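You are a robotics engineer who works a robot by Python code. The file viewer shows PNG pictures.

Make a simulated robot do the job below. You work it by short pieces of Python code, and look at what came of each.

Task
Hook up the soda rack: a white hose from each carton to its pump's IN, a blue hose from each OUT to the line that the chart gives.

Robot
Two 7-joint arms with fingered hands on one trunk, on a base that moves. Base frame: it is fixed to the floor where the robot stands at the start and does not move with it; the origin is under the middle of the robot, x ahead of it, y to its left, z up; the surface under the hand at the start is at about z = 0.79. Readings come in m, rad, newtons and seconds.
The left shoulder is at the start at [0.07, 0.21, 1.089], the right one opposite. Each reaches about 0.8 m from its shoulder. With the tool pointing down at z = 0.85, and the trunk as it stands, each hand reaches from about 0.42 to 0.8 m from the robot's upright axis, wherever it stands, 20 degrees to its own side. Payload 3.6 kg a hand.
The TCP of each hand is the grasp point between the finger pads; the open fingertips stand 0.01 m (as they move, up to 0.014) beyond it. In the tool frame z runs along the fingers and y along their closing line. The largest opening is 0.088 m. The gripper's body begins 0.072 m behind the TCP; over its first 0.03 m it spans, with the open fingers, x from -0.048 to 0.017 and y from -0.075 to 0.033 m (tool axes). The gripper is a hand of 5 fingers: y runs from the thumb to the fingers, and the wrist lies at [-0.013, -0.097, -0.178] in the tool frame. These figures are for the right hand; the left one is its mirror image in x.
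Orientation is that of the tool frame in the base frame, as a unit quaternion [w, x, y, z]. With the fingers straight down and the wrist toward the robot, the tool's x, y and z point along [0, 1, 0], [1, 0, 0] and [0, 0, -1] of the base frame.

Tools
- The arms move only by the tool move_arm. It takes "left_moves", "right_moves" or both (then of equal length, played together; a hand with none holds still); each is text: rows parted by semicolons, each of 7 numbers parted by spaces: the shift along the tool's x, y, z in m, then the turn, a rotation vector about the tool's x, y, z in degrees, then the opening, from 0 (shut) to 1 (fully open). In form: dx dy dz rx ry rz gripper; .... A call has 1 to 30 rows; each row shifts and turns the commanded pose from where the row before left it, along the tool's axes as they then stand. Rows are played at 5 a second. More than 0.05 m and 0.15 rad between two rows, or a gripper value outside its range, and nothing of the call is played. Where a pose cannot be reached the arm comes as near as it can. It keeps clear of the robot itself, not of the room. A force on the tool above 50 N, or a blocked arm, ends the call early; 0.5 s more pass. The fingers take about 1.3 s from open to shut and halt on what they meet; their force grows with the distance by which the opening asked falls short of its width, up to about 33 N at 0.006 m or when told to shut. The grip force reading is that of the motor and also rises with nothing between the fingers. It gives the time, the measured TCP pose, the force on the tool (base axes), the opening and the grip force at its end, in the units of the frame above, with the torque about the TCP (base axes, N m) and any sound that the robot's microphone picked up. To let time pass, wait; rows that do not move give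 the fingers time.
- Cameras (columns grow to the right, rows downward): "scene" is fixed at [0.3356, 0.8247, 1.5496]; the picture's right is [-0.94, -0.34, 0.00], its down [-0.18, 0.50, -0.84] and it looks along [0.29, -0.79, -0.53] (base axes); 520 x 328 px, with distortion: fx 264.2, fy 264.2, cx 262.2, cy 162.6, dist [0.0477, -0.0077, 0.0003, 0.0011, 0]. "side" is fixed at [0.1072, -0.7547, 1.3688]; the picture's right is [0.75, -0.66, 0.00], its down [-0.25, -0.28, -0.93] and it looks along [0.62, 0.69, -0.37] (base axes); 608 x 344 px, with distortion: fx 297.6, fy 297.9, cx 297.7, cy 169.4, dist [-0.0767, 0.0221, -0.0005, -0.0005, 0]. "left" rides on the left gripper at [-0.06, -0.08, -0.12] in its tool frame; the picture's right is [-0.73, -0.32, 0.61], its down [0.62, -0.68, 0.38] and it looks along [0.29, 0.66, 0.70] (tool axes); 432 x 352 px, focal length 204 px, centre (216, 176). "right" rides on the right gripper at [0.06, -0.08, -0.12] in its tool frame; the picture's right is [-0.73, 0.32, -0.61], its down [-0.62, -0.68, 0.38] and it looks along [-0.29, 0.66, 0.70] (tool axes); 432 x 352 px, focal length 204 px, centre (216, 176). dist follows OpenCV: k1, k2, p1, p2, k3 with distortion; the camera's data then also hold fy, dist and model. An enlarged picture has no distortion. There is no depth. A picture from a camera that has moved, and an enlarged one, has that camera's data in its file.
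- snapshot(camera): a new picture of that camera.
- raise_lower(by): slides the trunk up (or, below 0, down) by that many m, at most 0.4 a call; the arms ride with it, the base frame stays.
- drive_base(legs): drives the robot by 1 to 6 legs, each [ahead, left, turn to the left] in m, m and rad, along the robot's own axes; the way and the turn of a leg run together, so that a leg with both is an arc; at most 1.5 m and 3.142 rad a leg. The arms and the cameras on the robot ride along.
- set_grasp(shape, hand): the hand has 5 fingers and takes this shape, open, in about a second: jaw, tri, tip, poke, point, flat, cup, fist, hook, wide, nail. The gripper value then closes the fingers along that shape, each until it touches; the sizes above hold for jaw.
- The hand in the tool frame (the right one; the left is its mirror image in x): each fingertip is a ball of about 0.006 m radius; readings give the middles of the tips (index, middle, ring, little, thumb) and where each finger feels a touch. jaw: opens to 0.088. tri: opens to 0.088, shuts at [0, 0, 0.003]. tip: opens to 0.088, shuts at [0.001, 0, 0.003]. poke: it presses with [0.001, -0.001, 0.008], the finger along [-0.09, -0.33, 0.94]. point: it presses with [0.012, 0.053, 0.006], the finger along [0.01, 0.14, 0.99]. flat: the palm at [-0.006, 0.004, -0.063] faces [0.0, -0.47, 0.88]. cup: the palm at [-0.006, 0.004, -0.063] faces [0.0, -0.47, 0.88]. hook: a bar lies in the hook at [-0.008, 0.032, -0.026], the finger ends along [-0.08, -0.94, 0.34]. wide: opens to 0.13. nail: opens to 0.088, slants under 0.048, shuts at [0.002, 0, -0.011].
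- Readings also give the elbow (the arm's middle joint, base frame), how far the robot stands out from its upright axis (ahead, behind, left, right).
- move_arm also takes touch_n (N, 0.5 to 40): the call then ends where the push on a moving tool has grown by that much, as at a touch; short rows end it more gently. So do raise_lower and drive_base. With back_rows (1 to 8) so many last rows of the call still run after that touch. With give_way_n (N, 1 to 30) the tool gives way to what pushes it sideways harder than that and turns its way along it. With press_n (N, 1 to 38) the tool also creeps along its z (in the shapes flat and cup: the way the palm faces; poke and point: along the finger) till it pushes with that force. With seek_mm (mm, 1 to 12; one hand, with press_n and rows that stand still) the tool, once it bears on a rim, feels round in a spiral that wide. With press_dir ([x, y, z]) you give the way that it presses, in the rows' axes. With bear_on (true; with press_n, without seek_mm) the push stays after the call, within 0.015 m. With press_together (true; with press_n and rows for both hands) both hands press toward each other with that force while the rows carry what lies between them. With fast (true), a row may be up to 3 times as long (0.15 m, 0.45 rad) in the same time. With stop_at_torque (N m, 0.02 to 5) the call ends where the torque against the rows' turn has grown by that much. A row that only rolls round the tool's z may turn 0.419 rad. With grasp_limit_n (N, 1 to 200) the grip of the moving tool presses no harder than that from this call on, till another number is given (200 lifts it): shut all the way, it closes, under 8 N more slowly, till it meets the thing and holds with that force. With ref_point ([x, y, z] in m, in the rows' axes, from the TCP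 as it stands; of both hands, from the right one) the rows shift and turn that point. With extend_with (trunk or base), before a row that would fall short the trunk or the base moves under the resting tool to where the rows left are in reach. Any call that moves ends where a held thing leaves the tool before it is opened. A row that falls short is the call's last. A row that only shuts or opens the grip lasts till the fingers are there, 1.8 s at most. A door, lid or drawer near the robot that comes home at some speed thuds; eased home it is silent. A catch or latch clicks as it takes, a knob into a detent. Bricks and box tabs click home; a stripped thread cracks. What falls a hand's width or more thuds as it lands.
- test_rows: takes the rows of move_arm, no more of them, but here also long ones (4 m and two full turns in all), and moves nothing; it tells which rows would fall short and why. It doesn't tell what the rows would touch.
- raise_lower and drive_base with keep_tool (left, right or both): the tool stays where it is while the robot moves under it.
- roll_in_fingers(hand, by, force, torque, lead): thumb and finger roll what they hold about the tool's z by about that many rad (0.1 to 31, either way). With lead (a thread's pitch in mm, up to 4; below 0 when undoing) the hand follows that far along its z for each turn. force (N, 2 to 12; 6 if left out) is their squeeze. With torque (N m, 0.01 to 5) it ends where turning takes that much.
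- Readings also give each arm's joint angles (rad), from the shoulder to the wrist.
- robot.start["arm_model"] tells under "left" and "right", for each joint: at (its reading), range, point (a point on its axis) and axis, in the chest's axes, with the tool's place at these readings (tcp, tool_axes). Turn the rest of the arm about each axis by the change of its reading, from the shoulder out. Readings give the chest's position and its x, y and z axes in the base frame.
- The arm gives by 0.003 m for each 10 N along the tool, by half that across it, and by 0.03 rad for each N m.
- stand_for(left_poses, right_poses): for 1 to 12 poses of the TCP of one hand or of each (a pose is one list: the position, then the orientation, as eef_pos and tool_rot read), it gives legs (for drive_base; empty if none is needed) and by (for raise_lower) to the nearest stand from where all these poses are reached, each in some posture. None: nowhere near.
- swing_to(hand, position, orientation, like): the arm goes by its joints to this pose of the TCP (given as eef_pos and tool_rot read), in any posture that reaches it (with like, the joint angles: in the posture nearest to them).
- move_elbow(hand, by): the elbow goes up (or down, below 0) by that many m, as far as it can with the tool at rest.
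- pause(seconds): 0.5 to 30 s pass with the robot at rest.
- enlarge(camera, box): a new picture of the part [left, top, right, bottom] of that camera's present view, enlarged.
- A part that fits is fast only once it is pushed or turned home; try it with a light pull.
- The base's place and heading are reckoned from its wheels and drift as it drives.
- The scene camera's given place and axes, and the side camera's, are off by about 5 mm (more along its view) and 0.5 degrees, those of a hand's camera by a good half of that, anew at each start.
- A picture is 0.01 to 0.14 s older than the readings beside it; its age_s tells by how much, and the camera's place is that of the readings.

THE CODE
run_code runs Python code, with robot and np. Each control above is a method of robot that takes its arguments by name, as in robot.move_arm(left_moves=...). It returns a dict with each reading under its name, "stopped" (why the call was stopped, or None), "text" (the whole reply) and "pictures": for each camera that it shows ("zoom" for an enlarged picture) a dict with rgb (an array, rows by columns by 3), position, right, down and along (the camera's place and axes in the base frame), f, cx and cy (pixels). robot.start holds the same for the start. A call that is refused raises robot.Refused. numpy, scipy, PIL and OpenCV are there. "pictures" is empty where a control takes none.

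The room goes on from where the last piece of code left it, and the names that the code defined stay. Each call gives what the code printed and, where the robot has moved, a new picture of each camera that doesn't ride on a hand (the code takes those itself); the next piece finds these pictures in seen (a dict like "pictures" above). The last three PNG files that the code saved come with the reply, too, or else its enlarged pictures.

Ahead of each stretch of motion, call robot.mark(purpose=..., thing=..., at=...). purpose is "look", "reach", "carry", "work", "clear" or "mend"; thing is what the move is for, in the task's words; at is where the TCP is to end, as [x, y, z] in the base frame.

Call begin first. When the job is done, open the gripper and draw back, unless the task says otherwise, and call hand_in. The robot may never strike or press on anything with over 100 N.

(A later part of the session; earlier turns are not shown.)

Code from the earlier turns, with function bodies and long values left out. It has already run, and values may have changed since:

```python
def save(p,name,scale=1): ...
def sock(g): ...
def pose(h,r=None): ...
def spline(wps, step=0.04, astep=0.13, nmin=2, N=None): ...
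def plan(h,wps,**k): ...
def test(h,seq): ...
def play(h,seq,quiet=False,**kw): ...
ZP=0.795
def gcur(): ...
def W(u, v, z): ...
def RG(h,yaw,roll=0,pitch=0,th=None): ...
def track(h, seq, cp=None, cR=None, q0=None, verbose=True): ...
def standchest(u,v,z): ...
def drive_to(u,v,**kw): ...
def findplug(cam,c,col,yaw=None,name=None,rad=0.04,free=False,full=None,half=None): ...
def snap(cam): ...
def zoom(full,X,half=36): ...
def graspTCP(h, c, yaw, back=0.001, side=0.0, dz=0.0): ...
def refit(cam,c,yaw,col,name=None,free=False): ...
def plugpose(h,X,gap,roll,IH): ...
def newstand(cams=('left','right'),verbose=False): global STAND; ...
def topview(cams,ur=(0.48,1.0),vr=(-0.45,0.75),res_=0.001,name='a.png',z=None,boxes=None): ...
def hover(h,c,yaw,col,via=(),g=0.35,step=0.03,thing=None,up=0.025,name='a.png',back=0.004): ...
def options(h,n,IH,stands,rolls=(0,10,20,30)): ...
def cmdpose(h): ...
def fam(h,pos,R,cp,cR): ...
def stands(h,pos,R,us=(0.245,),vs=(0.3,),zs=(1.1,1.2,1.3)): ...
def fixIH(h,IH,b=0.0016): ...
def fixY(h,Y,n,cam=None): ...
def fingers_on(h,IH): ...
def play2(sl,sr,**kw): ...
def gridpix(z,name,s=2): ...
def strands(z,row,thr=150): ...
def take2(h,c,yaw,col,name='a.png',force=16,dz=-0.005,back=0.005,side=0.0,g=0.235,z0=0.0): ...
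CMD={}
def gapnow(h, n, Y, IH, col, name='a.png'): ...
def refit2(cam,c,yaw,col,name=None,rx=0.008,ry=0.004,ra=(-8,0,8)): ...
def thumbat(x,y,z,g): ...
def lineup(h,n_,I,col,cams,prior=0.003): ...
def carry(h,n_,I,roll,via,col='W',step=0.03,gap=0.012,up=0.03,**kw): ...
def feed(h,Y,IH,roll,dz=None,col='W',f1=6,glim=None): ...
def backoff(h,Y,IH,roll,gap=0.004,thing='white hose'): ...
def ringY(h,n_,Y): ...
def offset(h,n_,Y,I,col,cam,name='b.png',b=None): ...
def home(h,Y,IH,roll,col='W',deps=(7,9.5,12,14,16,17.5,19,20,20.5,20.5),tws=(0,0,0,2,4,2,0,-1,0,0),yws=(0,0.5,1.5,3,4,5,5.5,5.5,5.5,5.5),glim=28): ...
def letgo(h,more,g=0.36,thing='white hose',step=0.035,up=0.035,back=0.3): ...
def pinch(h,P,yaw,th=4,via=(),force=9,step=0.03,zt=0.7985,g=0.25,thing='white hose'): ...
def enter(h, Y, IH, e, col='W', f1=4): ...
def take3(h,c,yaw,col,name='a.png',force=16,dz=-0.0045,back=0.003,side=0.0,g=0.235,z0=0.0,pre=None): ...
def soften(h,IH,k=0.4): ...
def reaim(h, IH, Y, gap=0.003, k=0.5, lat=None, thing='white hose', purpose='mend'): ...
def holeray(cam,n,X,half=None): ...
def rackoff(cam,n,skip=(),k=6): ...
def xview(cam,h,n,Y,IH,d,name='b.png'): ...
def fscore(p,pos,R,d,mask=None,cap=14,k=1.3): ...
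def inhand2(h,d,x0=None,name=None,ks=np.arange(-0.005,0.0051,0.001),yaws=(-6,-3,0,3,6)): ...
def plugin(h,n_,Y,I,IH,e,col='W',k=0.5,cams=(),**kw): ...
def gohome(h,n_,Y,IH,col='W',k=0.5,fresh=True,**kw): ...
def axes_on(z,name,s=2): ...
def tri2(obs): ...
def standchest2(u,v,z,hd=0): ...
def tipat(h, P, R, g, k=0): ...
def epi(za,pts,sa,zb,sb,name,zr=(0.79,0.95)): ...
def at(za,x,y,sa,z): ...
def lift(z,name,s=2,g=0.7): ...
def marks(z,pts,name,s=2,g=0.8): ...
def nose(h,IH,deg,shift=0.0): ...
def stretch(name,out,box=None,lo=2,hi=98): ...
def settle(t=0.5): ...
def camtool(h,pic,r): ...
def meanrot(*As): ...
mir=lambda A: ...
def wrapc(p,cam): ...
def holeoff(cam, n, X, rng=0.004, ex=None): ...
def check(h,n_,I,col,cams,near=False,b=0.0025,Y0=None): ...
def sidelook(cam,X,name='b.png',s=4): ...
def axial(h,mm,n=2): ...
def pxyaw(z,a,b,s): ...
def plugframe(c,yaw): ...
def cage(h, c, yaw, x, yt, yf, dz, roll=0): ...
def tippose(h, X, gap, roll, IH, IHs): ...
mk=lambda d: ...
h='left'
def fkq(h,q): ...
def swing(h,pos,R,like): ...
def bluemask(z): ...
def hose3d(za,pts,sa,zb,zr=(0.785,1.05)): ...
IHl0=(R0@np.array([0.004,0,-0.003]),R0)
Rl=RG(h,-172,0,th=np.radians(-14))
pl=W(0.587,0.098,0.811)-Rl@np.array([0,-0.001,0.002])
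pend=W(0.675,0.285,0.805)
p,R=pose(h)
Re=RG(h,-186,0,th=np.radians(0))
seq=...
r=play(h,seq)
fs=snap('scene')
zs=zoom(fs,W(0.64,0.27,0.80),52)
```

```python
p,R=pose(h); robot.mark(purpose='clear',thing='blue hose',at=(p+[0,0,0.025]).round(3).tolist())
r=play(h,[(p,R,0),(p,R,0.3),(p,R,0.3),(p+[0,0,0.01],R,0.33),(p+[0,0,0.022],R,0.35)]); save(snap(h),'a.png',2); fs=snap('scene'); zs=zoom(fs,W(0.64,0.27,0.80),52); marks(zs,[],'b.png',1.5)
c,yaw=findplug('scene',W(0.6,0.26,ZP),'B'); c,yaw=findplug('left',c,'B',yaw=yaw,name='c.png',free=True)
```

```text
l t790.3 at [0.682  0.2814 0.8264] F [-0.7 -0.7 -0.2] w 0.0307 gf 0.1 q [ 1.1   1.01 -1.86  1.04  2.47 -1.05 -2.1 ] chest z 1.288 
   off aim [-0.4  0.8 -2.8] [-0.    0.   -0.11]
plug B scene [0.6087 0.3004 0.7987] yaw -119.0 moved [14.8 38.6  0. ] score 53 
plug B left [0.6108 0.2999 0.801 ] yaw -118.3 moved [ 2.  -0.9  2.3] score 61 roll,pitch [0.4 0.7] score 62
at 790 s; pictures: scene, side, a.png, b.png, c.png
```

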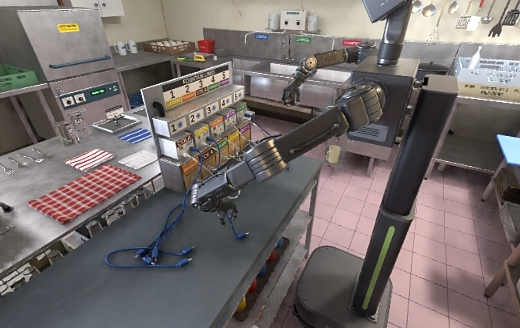

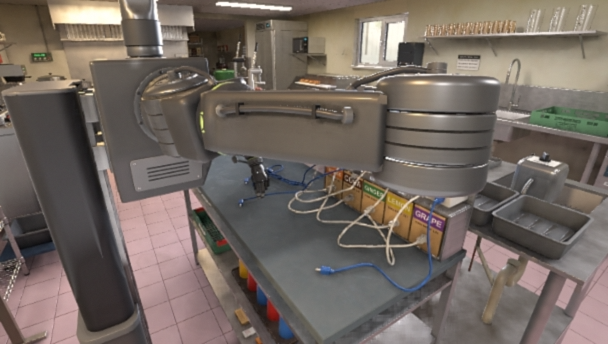

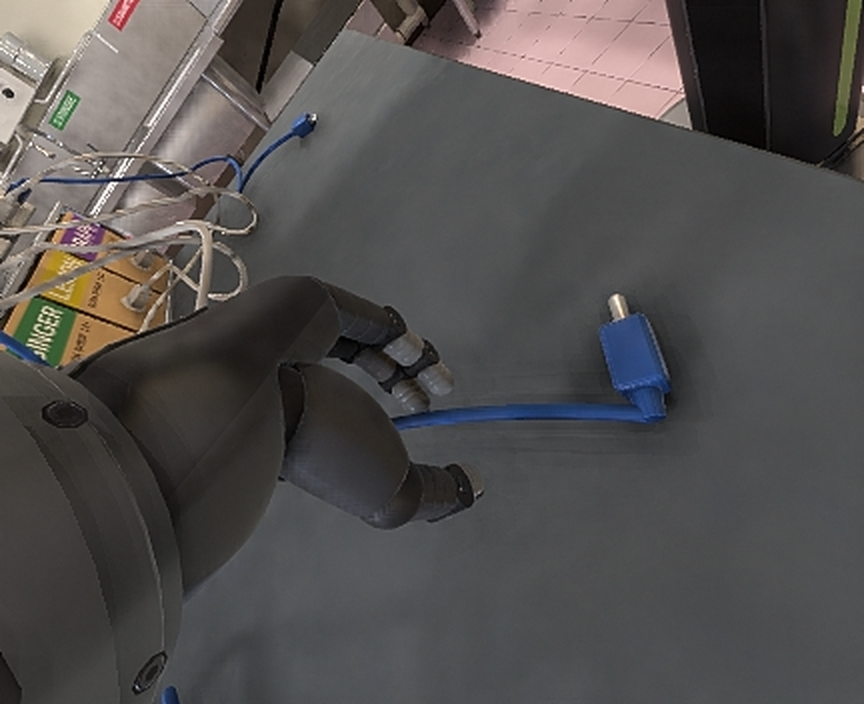

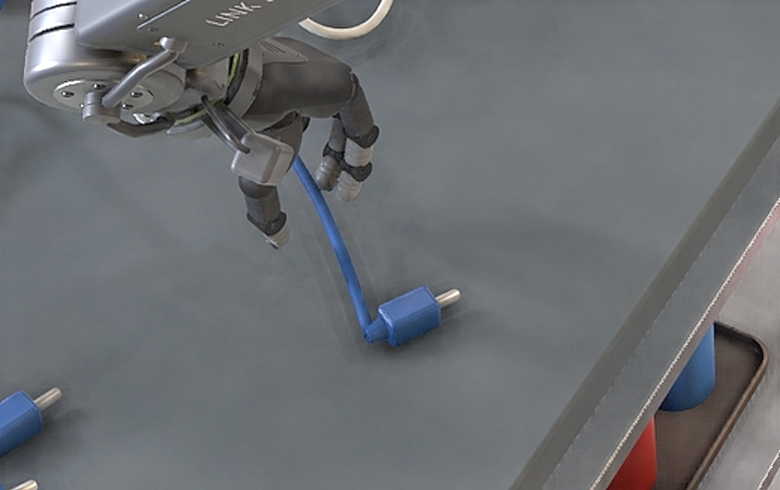

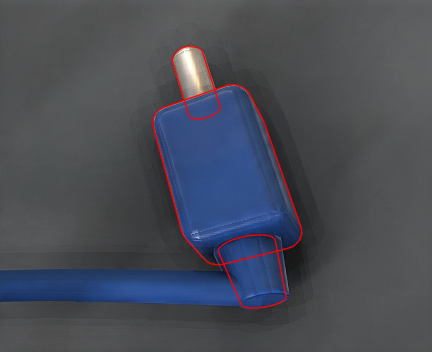

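```python
c[2]=ZP; p,R=pose(h)
res=hover(h,c,yaw,'B',[(p+[0,0,0.035],R,0.35),(W(0.64,0.30,0.868),RG(h,-145,0,th=np.radians(16)),0.35)],back=0.003); c,yaw=res[:2]; save(snap(h),'b.png',2)
```

```text
margins [35, 31, 31, 31, 32, 36, 40, 44, 49, 50, 42, 35, 31] max step 0.17 end [ 0.22  1.28 -0.94  1.3   2.55 -0.75 -1.2 ]
l t793.4 at [0.613  0.3042 0.8303] F [-0.2  0.4  0.3] w 0.0307 gf 0.1 q [ 0.71  1.33 -1.6   1.31  2.88 -0.7  -1.4 ] chest z 1.285 
   off aim [0.7 0.5 1.8] [-0.49  0.24 -0.34]
refit [0.6119 0.2989 0.7987] yaw -124.7 moved [ 1.  -1.1  0. ] score 32
at 793 s; pictures: scene, side, a.png, b.png
```

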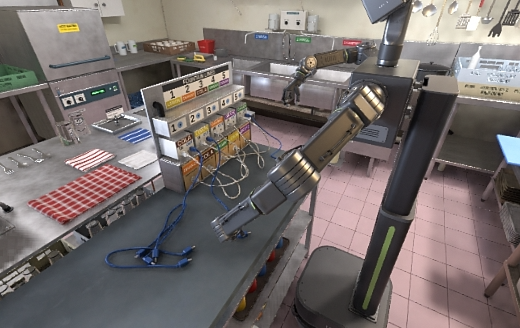

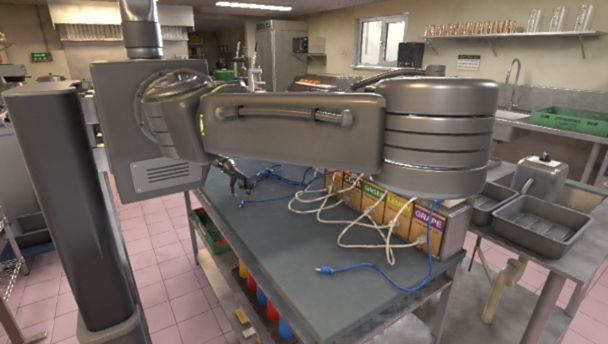

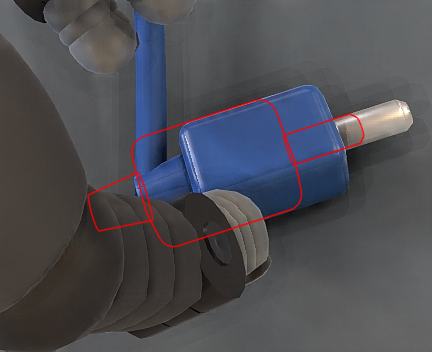

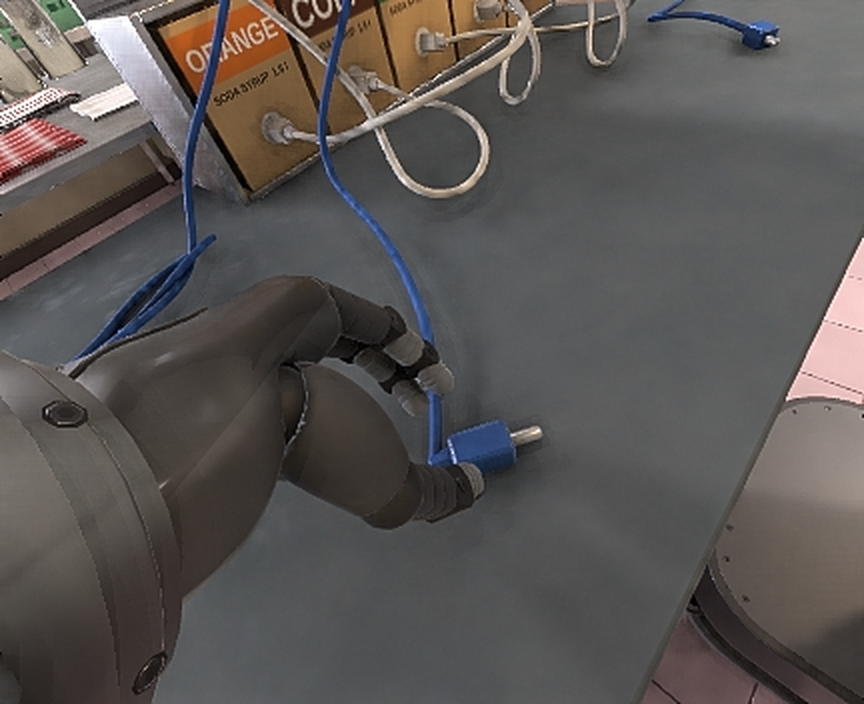

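```python
c,yaw=findplug('left',c,'B',yaw=yaw,rad=0.025); c,yaw,_=refit(h,c,yaw,'B','a.png')
pg,Rg=graspTCP(h,c,yaw,back=0.003,dz=-0.0045); n_='L1'; p1,R1=plugpose(h,sock(gcur())[n_],0.008,10,IHl0)
via=[(W(0.61,0.26,0.87),RG(h,-118,0),0),(W(0.64,0.19,0.97),RG(h,-85,4),0),(W(0.72,0.15,1.07),RG(h,-42,8),0),(W(0.85,0.146,1.11),RG(h,-8,10),0)]
seq=plan(h,[(pg,Rg,0)]+via+[(p1,R1,0)],step=0.03); P=track(h,seq); print(P.round(2)[::2]); print(test(h,seq)[:300])
```

```text
plug B left [0.6067 0.2912 0.7987] yaw -125.4 moved [-6.4 -6.8  0. ] score 55 
refit [0.6066 0.2912 0.7987] yaw -125.3 moved [-0.  0.  0.] score 55
margins [20, 40, 57, 60, 60, 66, 56, 45, 35, 26, 20, 16, 13, 14, 11, 8, 7, 14, 18, 19, 18, 20, 19, 22, 23] max step 0.49 end [ 1.89  0.33 -2.33  1.04  1.51 -1.18  2.51]
[[ 0.41  1.26 -1.19  1.24  2.65 -0.78 -1.31]
 [ 0.03  1.2  -0.64  1.36  2.29 -0.81 -1.08]
 [-0.37  1.15 -0.07  1.66  1.94 -0.81 -0.66]
 [-0.55  1.13  0.16  1.94  1.57 -0.72 -0.06]
 [-0.55  1.1   0.22  2.16  1.14 -0.77  0.58]
 [-0.44  1.22  0.12  2.31  0.83 -0.89  1.21]
 [ 0.23  1.4  -0.51  2.37  0.71 -1.06  1.76]
 [ 1.09  1.31 -1.26  2.34  0.74 -1.3   2.09]
 [ 1.85  1.11 -2.01  2.21  0.89 -1.34  2.47]
 [ 2.15  0.78 -2.35  1.98  1.14 -1.23  2.74]
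 [ 2.11  0.58 -2.38  1.67  1.33 -1.2   2.75]
 [ 1.99  0.43 -2.37  1.31  1.46 -1.18  2.64]
 [ 1.89  0.33 -2.33  1.04  1.51 -1.18  2.51]]
every row is in reach
left fingertips at the last pose, as now bent (base frame): [[0.974, 0.022, 1.099], [0.961, 0.024, 1.092], [0.923, 0.008, 1.135], [0.913, 0.009, 1.135], [0.96, -0.019, 1.104]]
at 793 s; pictures: scene, side, a.png
```

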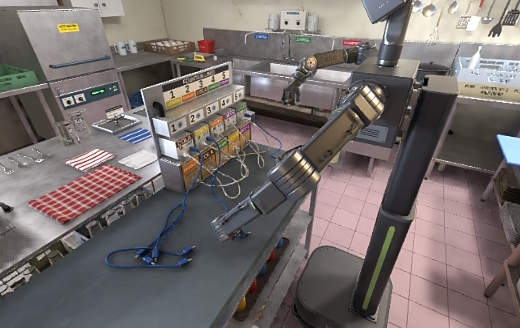

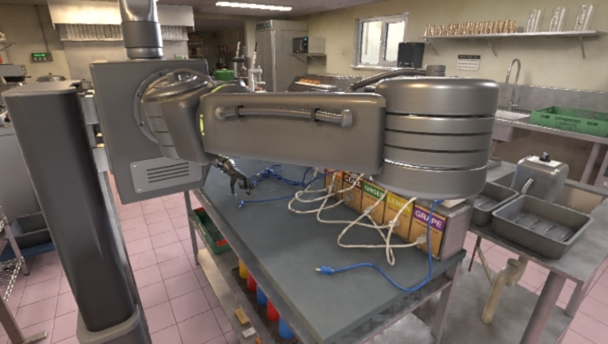

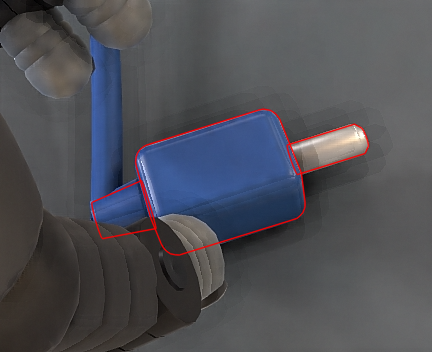

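```python
robot.mark(purpose='reach',thing='blue hose',at=pg.round(3).tolist()); I=take3(h,c,yaw,'B',back=0.0035)
```

```text
l t795.8 at [0.6092 0.2933 0.8036] F [ 0.4  0.1 10.9] w 0.0173 gf 15.4 q [ 0.52  1.21 -1.34  1.18  2.7  -0.8  -1.4 ] chest z 1.289 
    {'left_touch': [[-7, 10, 3], [6, 9, 3], None, None, [-2, -7, 1]]}
   off aim [-0.1 -1.8  4.6] [-0.01 -0.26  0.15]
in hand: c [ 4.2 -0.2 -2.8] rot [2.  0.4 2.4] scores [95, 95, 95, 76, 93]
   depth bias vs table 2.4
   tips in plug frame (index,middle,thumb) [[3.3, 12.9, 5.3], [-9.1, 12.2, -2.2], [-3.0, -11.7, 5.3]]
at 796 s; pictures: scene, side, a.png
```

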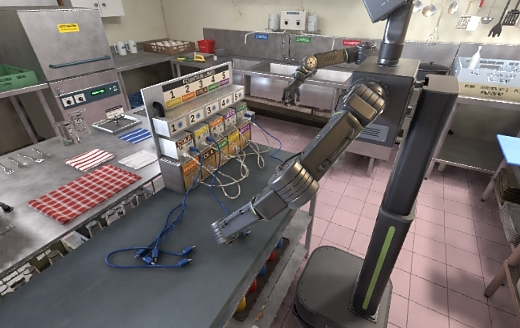

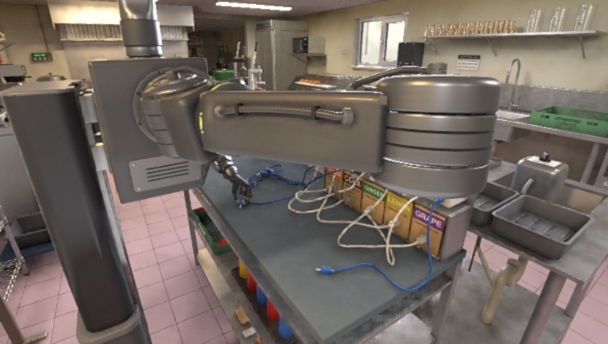

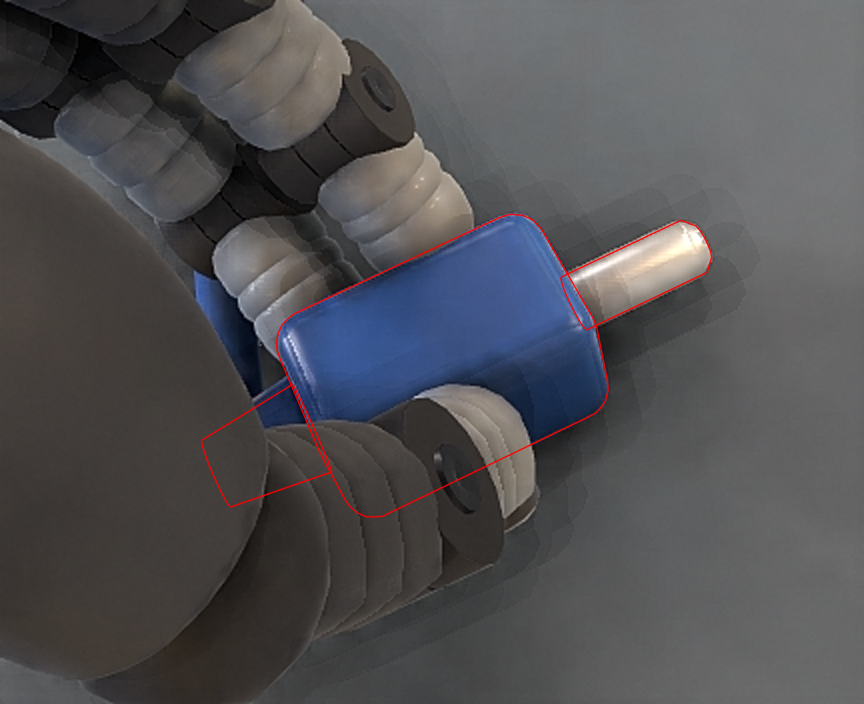

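```python
via=[(W(0.615,0.25,0.87),RG(h,-118,0),0),(W(0.66,0.16,0.96),RG(h,-85,4),0),(W(0.75,0.10,1.06),RG(h,-42,9),0),(W(0.86,0.12,1.108),RG(h,-8,12),0)]
r=carry(h,n_,I,12,via,col='B',gap=0.008,step=0.028)
if r: I,IH,Y,e=check(h,n_,I,'B',('right',))
```

```text
margins [30, 42, 46, 56, 69, 75, 62, 51, 41, 33, 27, 23, 22, 24, 22, 22, 25, 23, 22, 20, 23, 24, 24, 26, 27] max step 0.57 end [ 1.88  0.39 -2.29  1.07  1.5  -1.12  2.48]
l t801.4 at [0.9572 0.1458 1.1011] F [-0.1 -0.6  0.8] w 0.0156 gf 16.3 q [ 1.79  0.45 -2.08  1.09  1.33 -1.23  2.48] chest z 1.286 
    {'left_touch': [[-7, 10, 2], [7, 8, 3], None, None, [-1, -7, 1]]}
   off aim [ 1.3 -1.3 -2.7] [ 0.35  0.22 -0.41]
in hand: c [ 4.8 -1.2 -4. ] rot [2.2 4.  3.3] scores [84, 80, 78, 69, 69]
   own hole [ 1.1 -0.7  0.1] 0.202
   rack right ['L1', 'L2', 'L3'] [-1.2 -1.8 -1.6] res 0.5
xview right shift 4.9 nose down -3.6 tip sd 0.6 score 38 median 22
   tips in plug frame (index,middle,thumb) [[2.4, 13.0, 8.5], [-9.1, 12.5, 2.7], [-3.3, -11.7, 7.7]]
tip-socket [-7.1 -1.4 -7.2] axis deg [-1.3 -0.6]
at 801 s; pictures: scene, side, a.png, b.png, c.png
```

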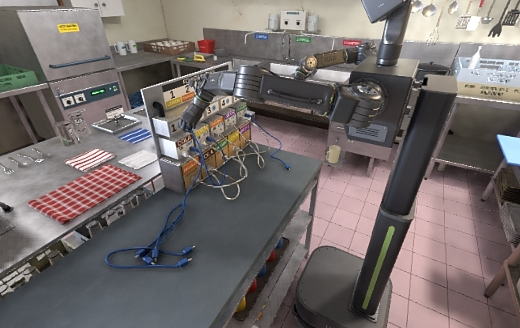

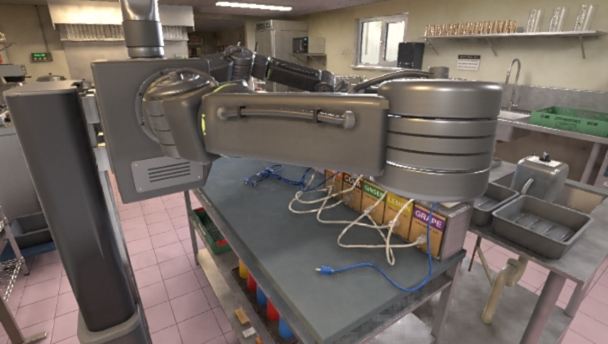

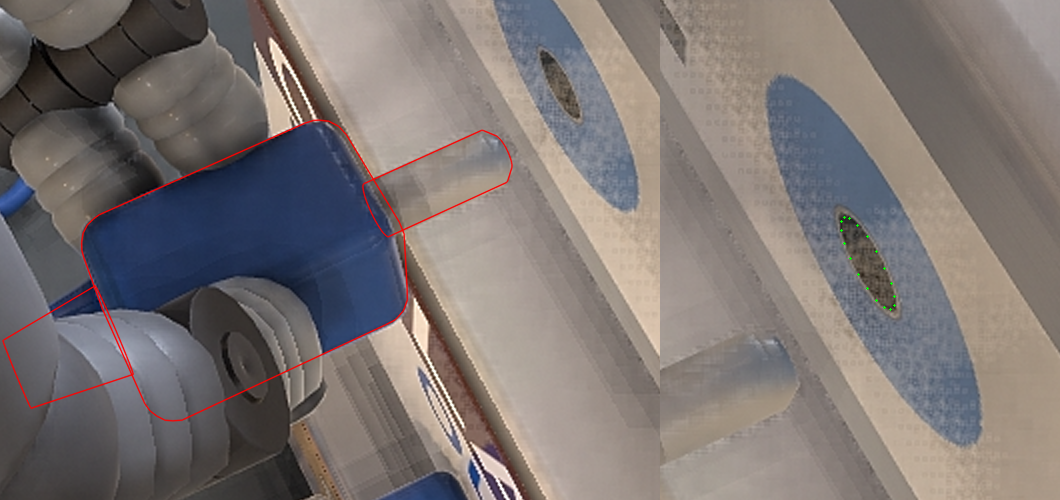

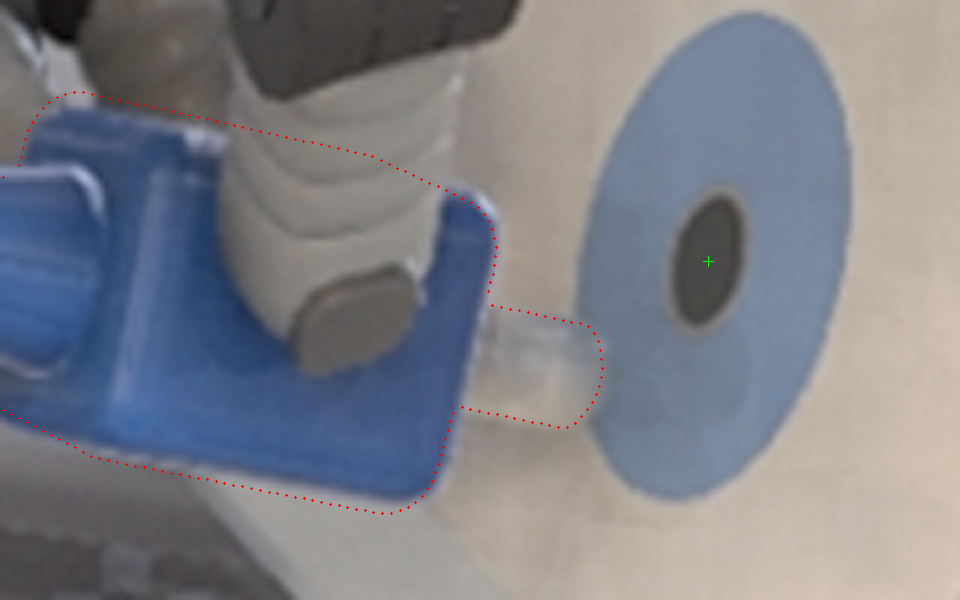

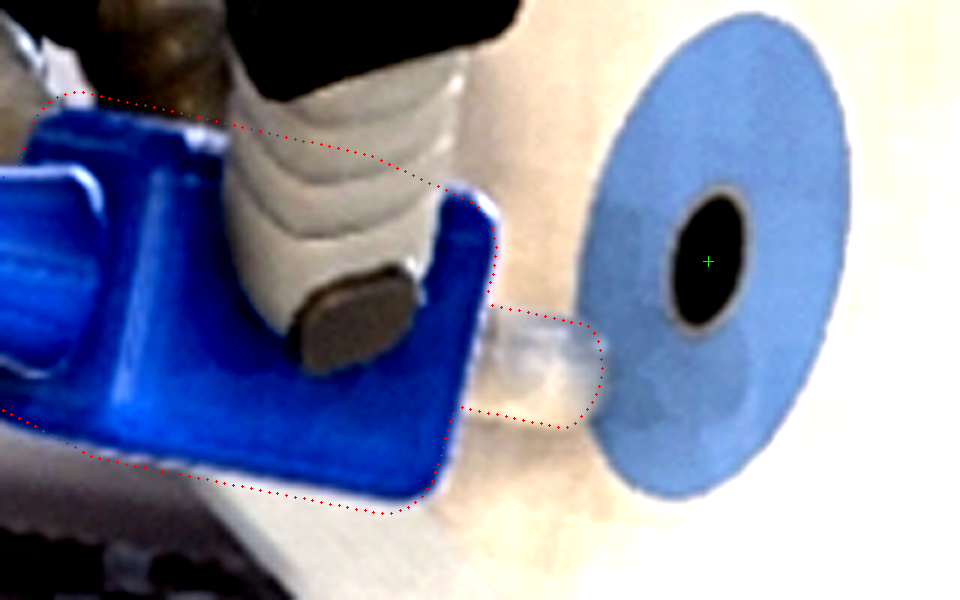

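```python
reaim(h,IH,Y,gap=0.003,k=0.0,thing='blue hose',purpose='work'); I,IH,Y,e=check(h,n_,I,'B',('right',))
```

```text
l t803.3 at [0.9605 0.1456 1.1079] F [ 0.3  0.4 -0.1] w 0.0156 gf 16.4 q [ 1.8   0.45 -2.07  1.08  1.34 -1.24  2.46] chest z 1.286 
    {'left_touch': [[-7, 9, 3], [7, 9, 3], None, None, [-1, -7, 1]]}
   off aim [-1.  -1.5 -0.4] [-0.01 -0.11  0.02]
in hand: c [ 4.4 -0.9 -4.6] rot [ 1.8 -0.4  0.8] scores [82, 81, 81, 81, 81]
   own hole [ 1.2 -2.  -0.3] 0.17
   rack right ['L1', 'L2', 'L3'] [-0.  -2.2 -1.9] res 0.4
xview right shift 3.0 nose down 0.6 tip sd 0.4 score 49 median 25
   tips in plug frame (index,middle,thumb) [[2.9, 13.5, 7.6], [-8.7, 12.9, 2.0], [-2.6, -11.3, 6.7]]
tip-socket [-4.4 -0.7  1.5] axis deg [-1.6  0.3]
at 803 s; pictures: scene, side, a.png, b.png, c.png
```

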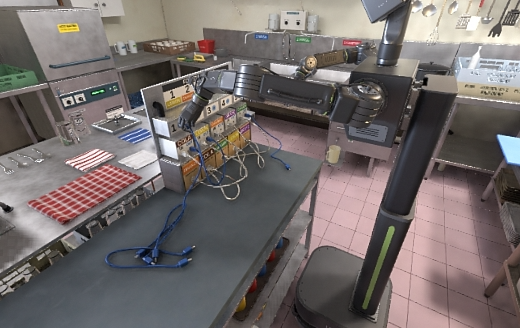

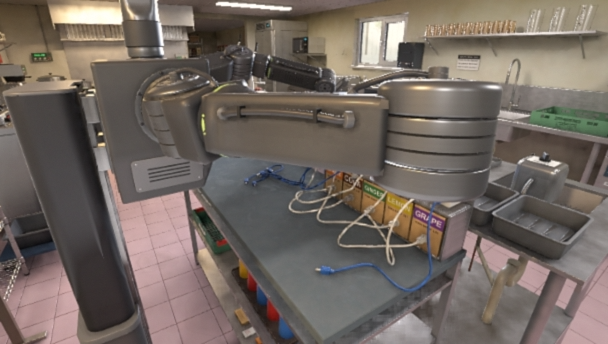

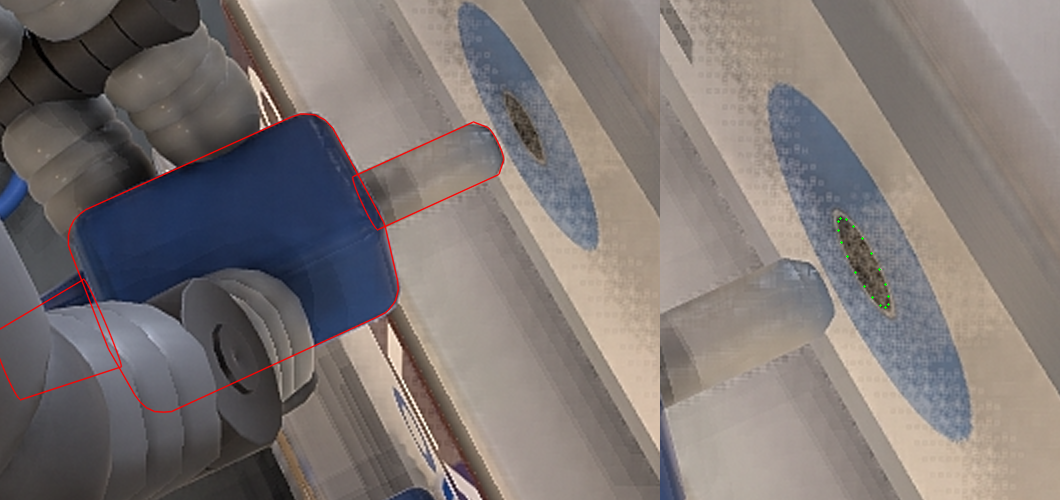

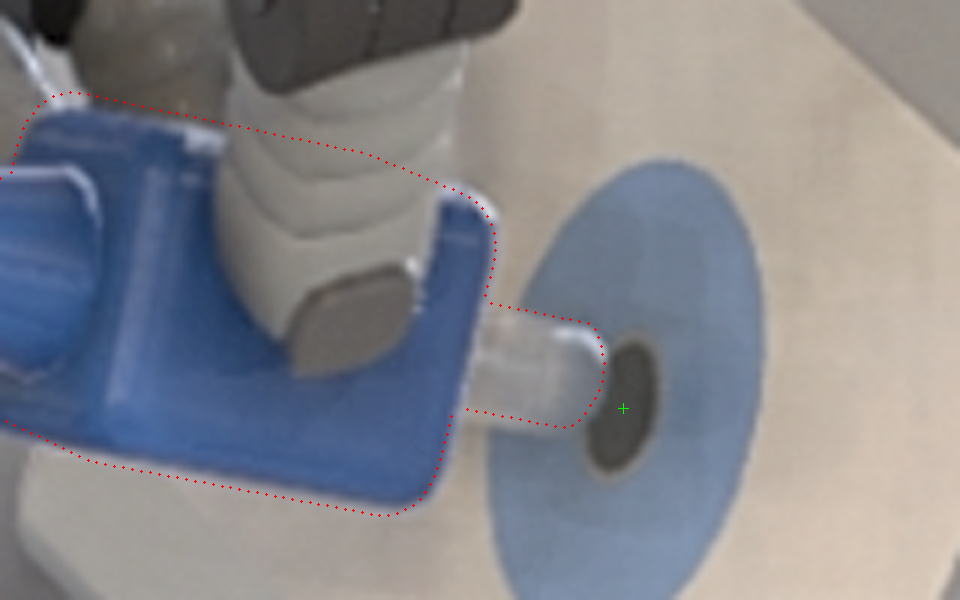

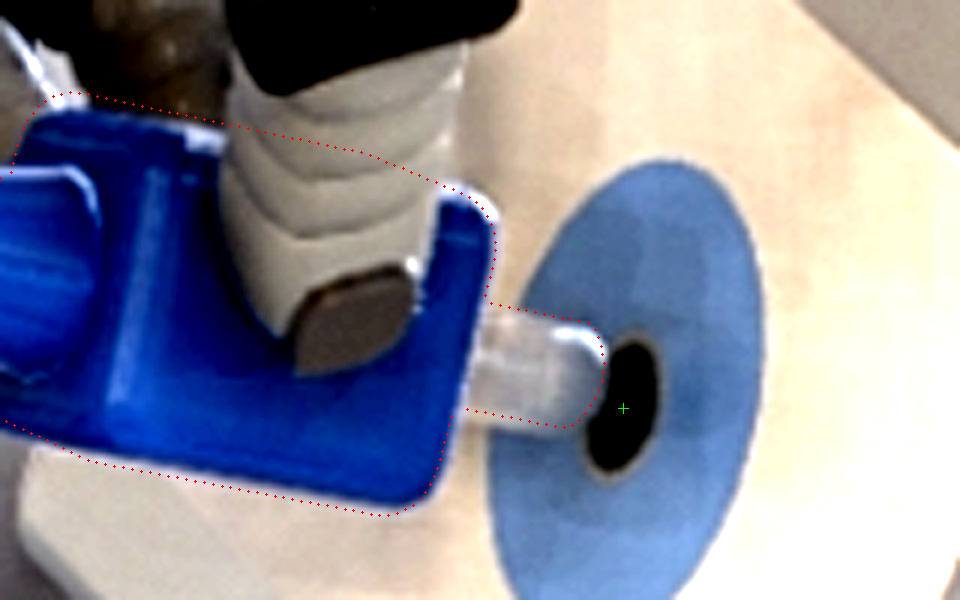

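```python
ok=plugin(h,n_,Y,I,IH,e,'B',k=0.5,glim=20); sidelook('right',Y,'b.png')
```

```text
tip-socket [ 3.4 -0.8  1.1] axis deg [-1.6  0.2]
   F [-3.2 -0.1  0.4] T [0.   0.   0.02] gf 16.0 heard None 
in hand: c [ 3.9 -0.2 -6. ] rot [-1.   1.2 -0.1] scores [71, 60, 54, 72, 74]
tip-socket [ 3.  -1.1 -0.8] axis deg [-3.  -0.5]
   camera over by -1009.3 tilt 0.0
   F [-12.7   0.6   2.2] T [ 0.01 -0.01 -0.02] gf 20.5 heard snap  t 807.1
   M [ 0.008 -0.086 -0.019] cam u 0.9893
   gap 0.0 side 0.0 yaw -1.2
snap
at 807 s; pictures: scene, side, a.png, b.png
```

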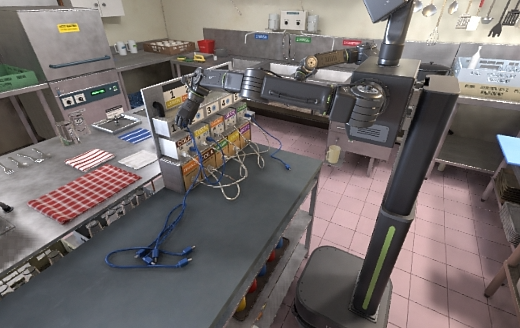

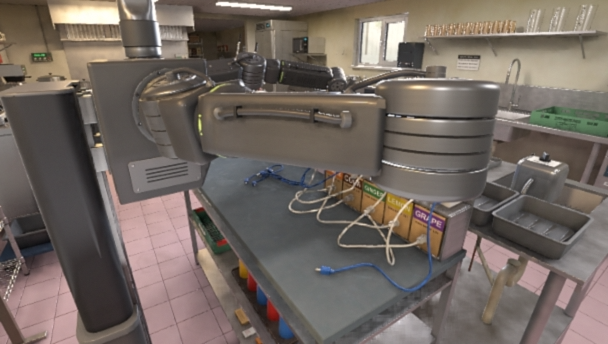

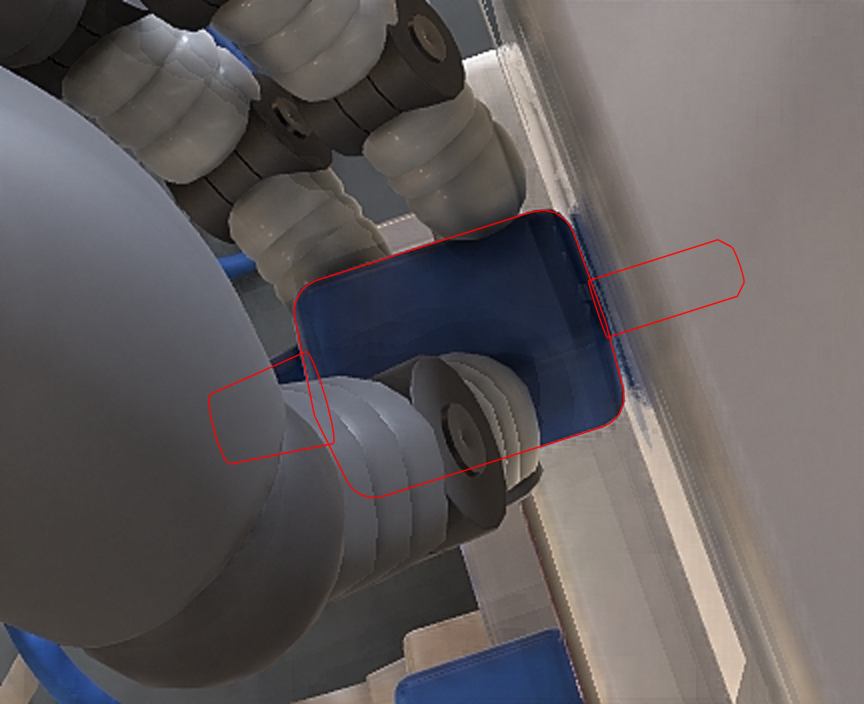

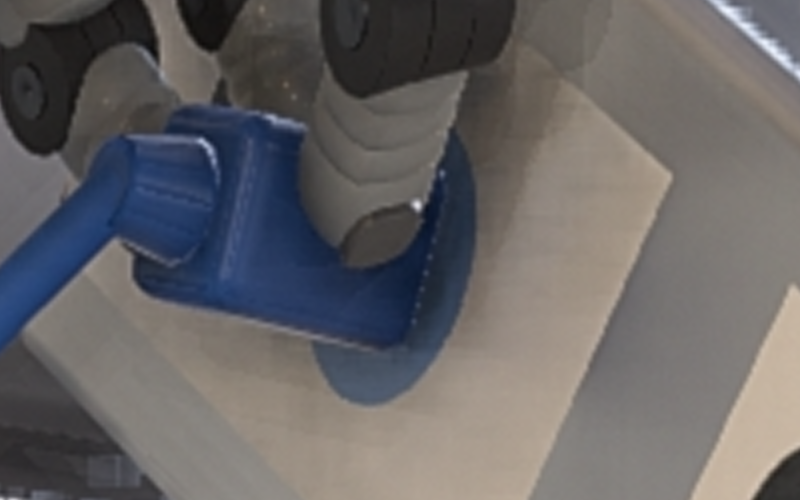

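```python
topview(['scene'],ur=(0.48,1.05),vr=(-0.1,0.9),res_=0.001,name='a.png')
full=snap('scene'); z=zoom(full,W(0.85,0.2,0.9),60); marks(z,[],'b.png',2)
z=zoom(full,W(0.81,0.52,0.80),40); marks(z,[],'c.png',2,0.7)
PA1=findplug('scene',W(0.735,0.445,ZP),'B',rad=0.02); PA2=findplug('scene',W(0.715,0.485,ZP),'B',rad=0.02)
```

```text
plug B scene [0.7359 0.4476 0.7987] yaw -106.5 moved [1.3 2.4 0. ] score 55 
plug B scene [0.7148 0.4913 0.7987] yaw -118.1 moved [0.8 6.2 0. ] score 57
at 807 s; pictures: a.png, b.png, c.png
```

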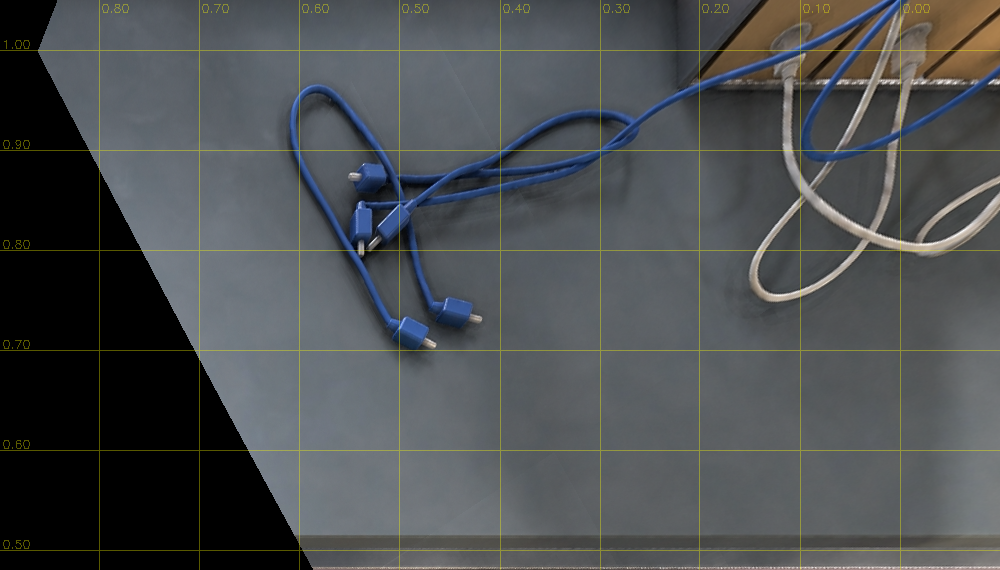

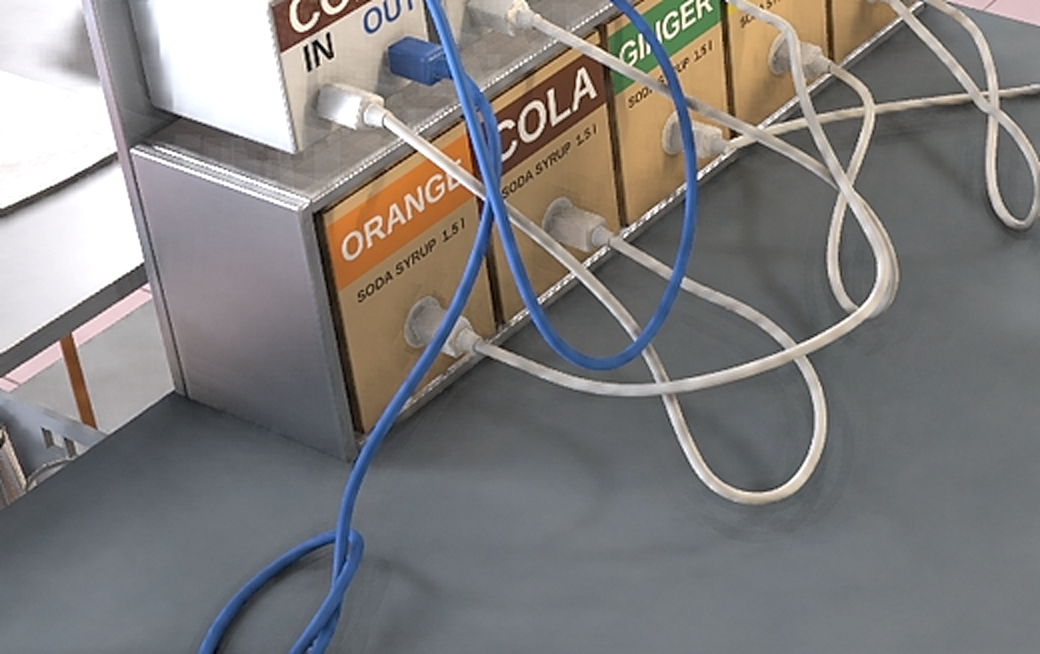

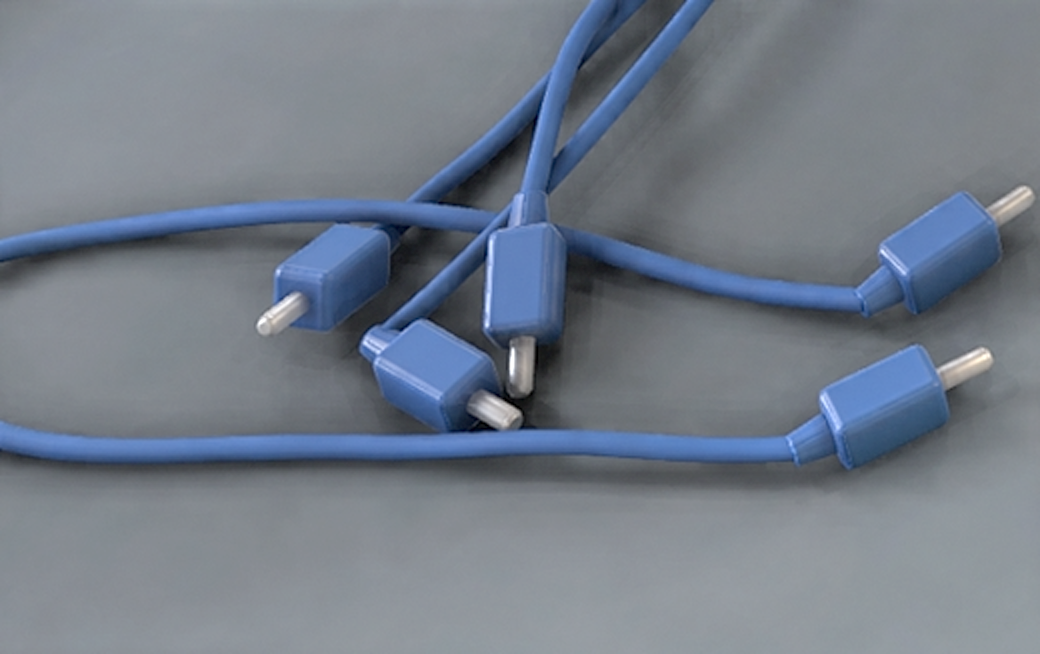

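```python
for vb in (0.3,0.38,0.46):
  for z in (1.15,1.22,1.29):
    cp_,cR_=standchest(0.246,vb,z); print(vb,z,[round(fam('left',W(*P),RG('left',y,0,th=np.radians(t)),cp_,cR_),2) for P,y,t in [((0.915,0.535,0.803),-148,4),((0.93,0.66,0.84),-135,4),((0.85,0.77,0.83),-110,4),((0.76,0.80,0.803),-90,4),((0.70,0.58,0.8),-90,27),((0.70,0.58,0.8),-70,27)]])
options('left','O3',IHl0,[(0.246,v,z) for v in(-0.3,-0.36,-0.42) for z in(1.22,1.29)],rolls=(0,6,10))
zs=zoom(snap('scene'),W(0.9,0.55,0.80),40); marks(zs,[],'a.png',2); zd=zoom(snap('side'),W(0.9,0.55,0.8),50); marks(zd,[],'b.png',2); zr=zoom(snap('right'),W(0.9,0.55,0.8),36); marks(zr,[],'c.png',2)
```

```text
0.3 1.15 [-9, -9, 0.32, 0.65, 0.57, 0.42]
0.3 1.22 [-9, -9, 0.15, 0.54, 0.75, 0.61]
0.3 1.29 [-9, -9, -9, 0.37, 0.74, 0.82]
0.38 1.15 [0.1, 0.01, 0.53, 0.8, 0.45, 0.34]
0.38 1.22 [-9, -9, 0.42, 0.7, 0.64, 0.53]
0.38 1.29 [-9, -9, 0.23, 0.56, 0.8, 0.77]
0.46 1.15 [0.1, 0.22, 0.65, 0.71, 0.42, 0.34]
0.46 1.22 [-9, -9, 0.55, 0.81, 0.6, 0.43]
0.46 1.29 [-9, -9, 0.4, 0.67, 0.83, 0.59]
(0.246, -0.3, 1.22) {0: [0.14, 0.18], 6: [0.18, 0.22], 10: [0.23, 0.25]}
(0.246, -0.3, 1.29) {0: [0.17, 0.14], 6: [0.19, 0.19], 10: [0.2, 0.22]}
(0.246, -0.36, 1.22) {0: [0.17, 0.22], 6: [0.21, 0.26], 10: [0.25, 0.29]}
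(0.246, -0.36, 1.29) {0: [0.2, 0.21], 6: [0.24, 0.24], 10: [0.26, 0.26]}
(0.246, -0.42, 1.22) {0: [0.21, 0.27], 6: [0.25, 0.31], 10: [0.28, 0.32]}
(0.246, -0.42, 1.29) {0: [0.24, 0.23], 6: [0.3, 0.24], 10: [0.33, 0.25]}
at 807 s; pictures: a.png, b.png, c.png
```

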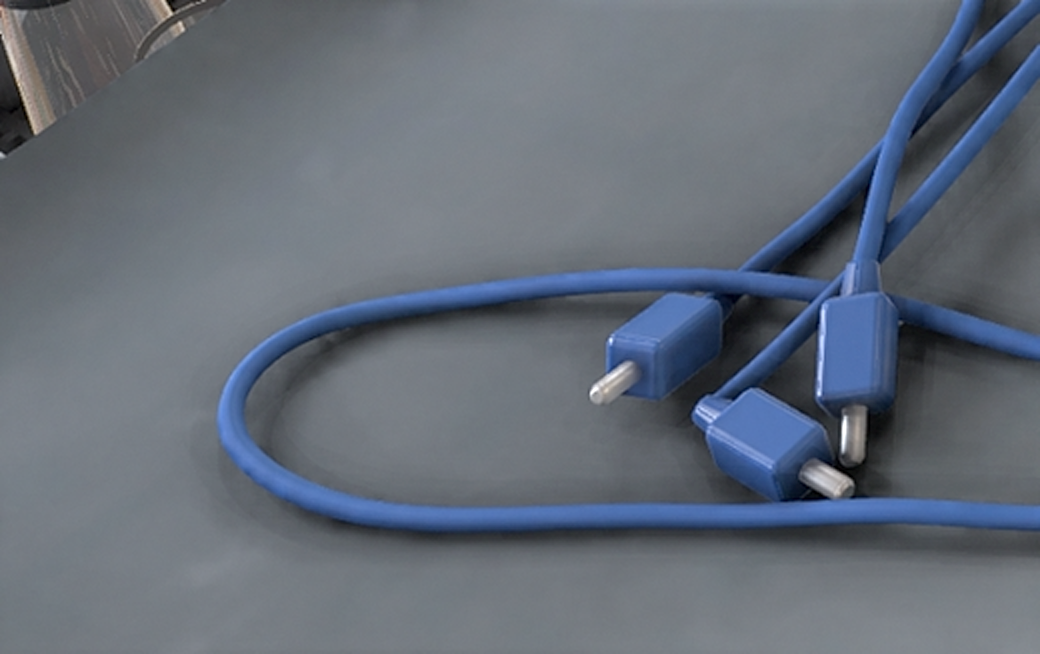

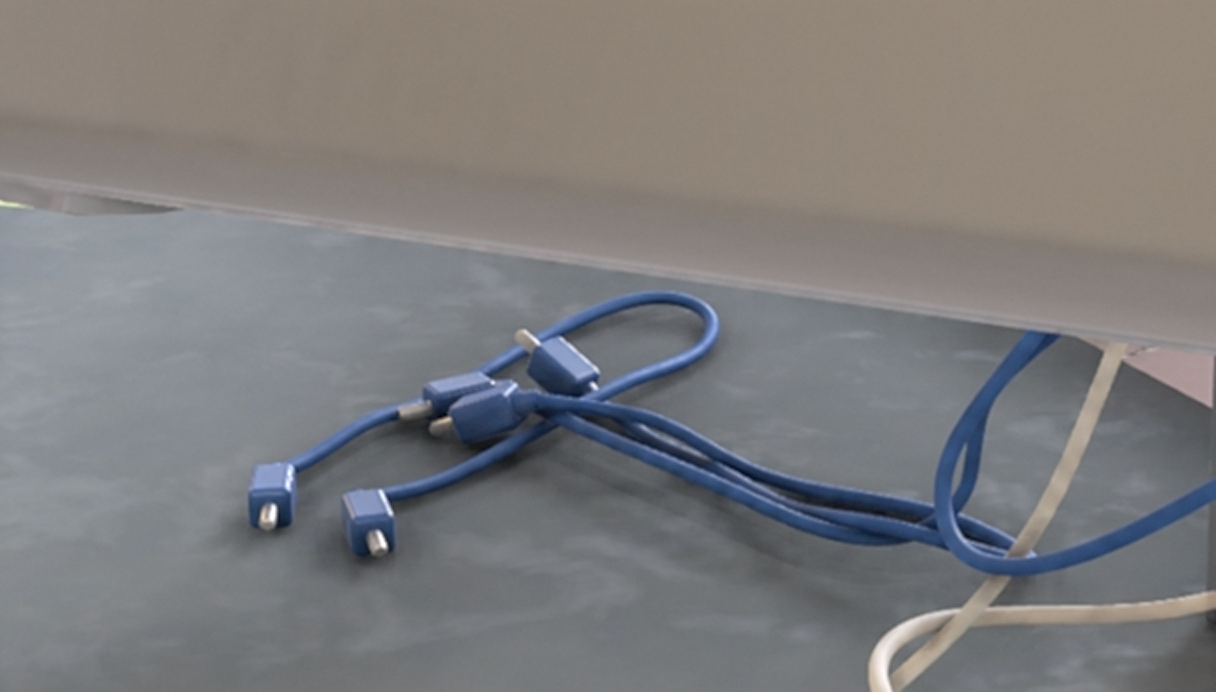

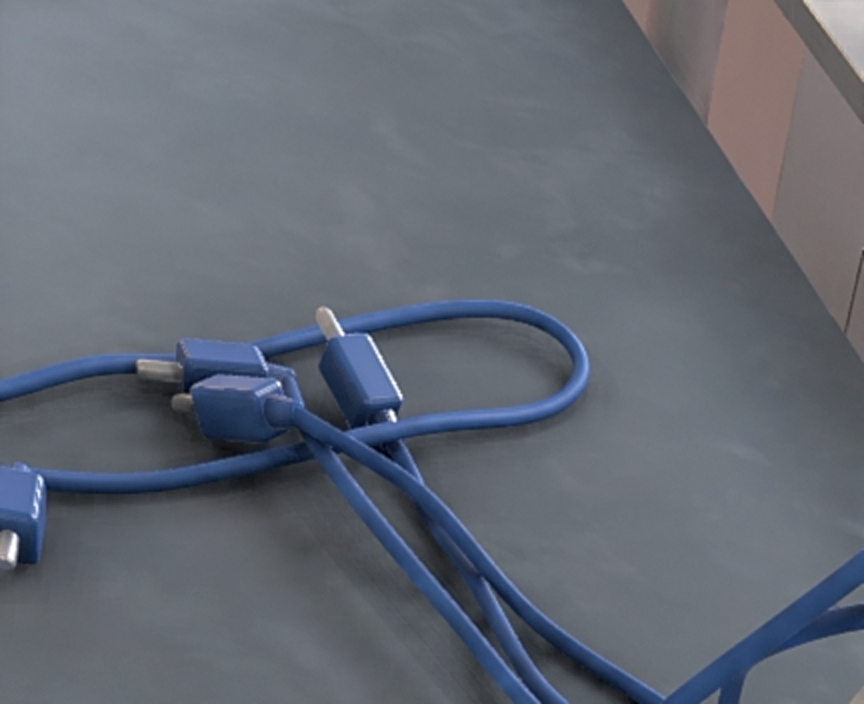

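```python
h='left'; yA=np.degrees(PA1[1]-gcur()[2])
r=letgo(h,[(W(0.87,0.13,1.15),RG(h,-12,6,th=np.radians(25)),0.35),(W(0.75,0.09,1.08),RG(h,-55,2),0.35),(W(0.70,0.07,0.98),RG(h,-100,0),0.35)],thing='blue hose')
save(zoom(snap('right'),sock(gcur())['L1'],36),'c.png',1.5)
if r:
    robot.mark(purpose='reach',thing='blue hose',at=PA1[0].round(3).tolist()); drive_to(0.246,0.29); newstand()
    save(snap('left'),'b.png',2); c,yaw=findplug('left',PA1[0],'B',yaw=PA1[1],rad=0.015,name='a.png',free=True)
```

```text
margins [17, 19, 18, 17, 17, 18, 16, 19, 21, 23, 25, 28, 25, 24, 25, 28, 33, 34, 35] max step 0.27 end [ 1.64  1.14 -2.21  2.09  0.68 -0.37  1.5 ]
l t812.9 at [0.6986 0.0726 0.9776] F [-0.   0.8  0.7] w 0.0308 gf 0.1 q [ 1.68  1.16 -2.25  2.12  0.65 -0.38  1.54] chest z 1.284 
   off aim [-1.   2.8 -2.4] [0.17 0.17 0.2 ]
drove [-0.003  0.39 ] 0 now [0.245 0.287 1.283] hd -0.0032 [0.2769, 0.2575, -0.16] t 815.6 
left []
right []
stand 9 rack moved [ 0. -0.  0.] base at [0.245 0.287 1.283]
plug B left [0.7329 0.4466 0.7998] yaw -105.3 moved [-3.1 -0.5  1.1] score 39 roll,pitch [-1.1  0.8] score 39
at 816 s; pictures: scene, side, c.png, b.png, a.png
```

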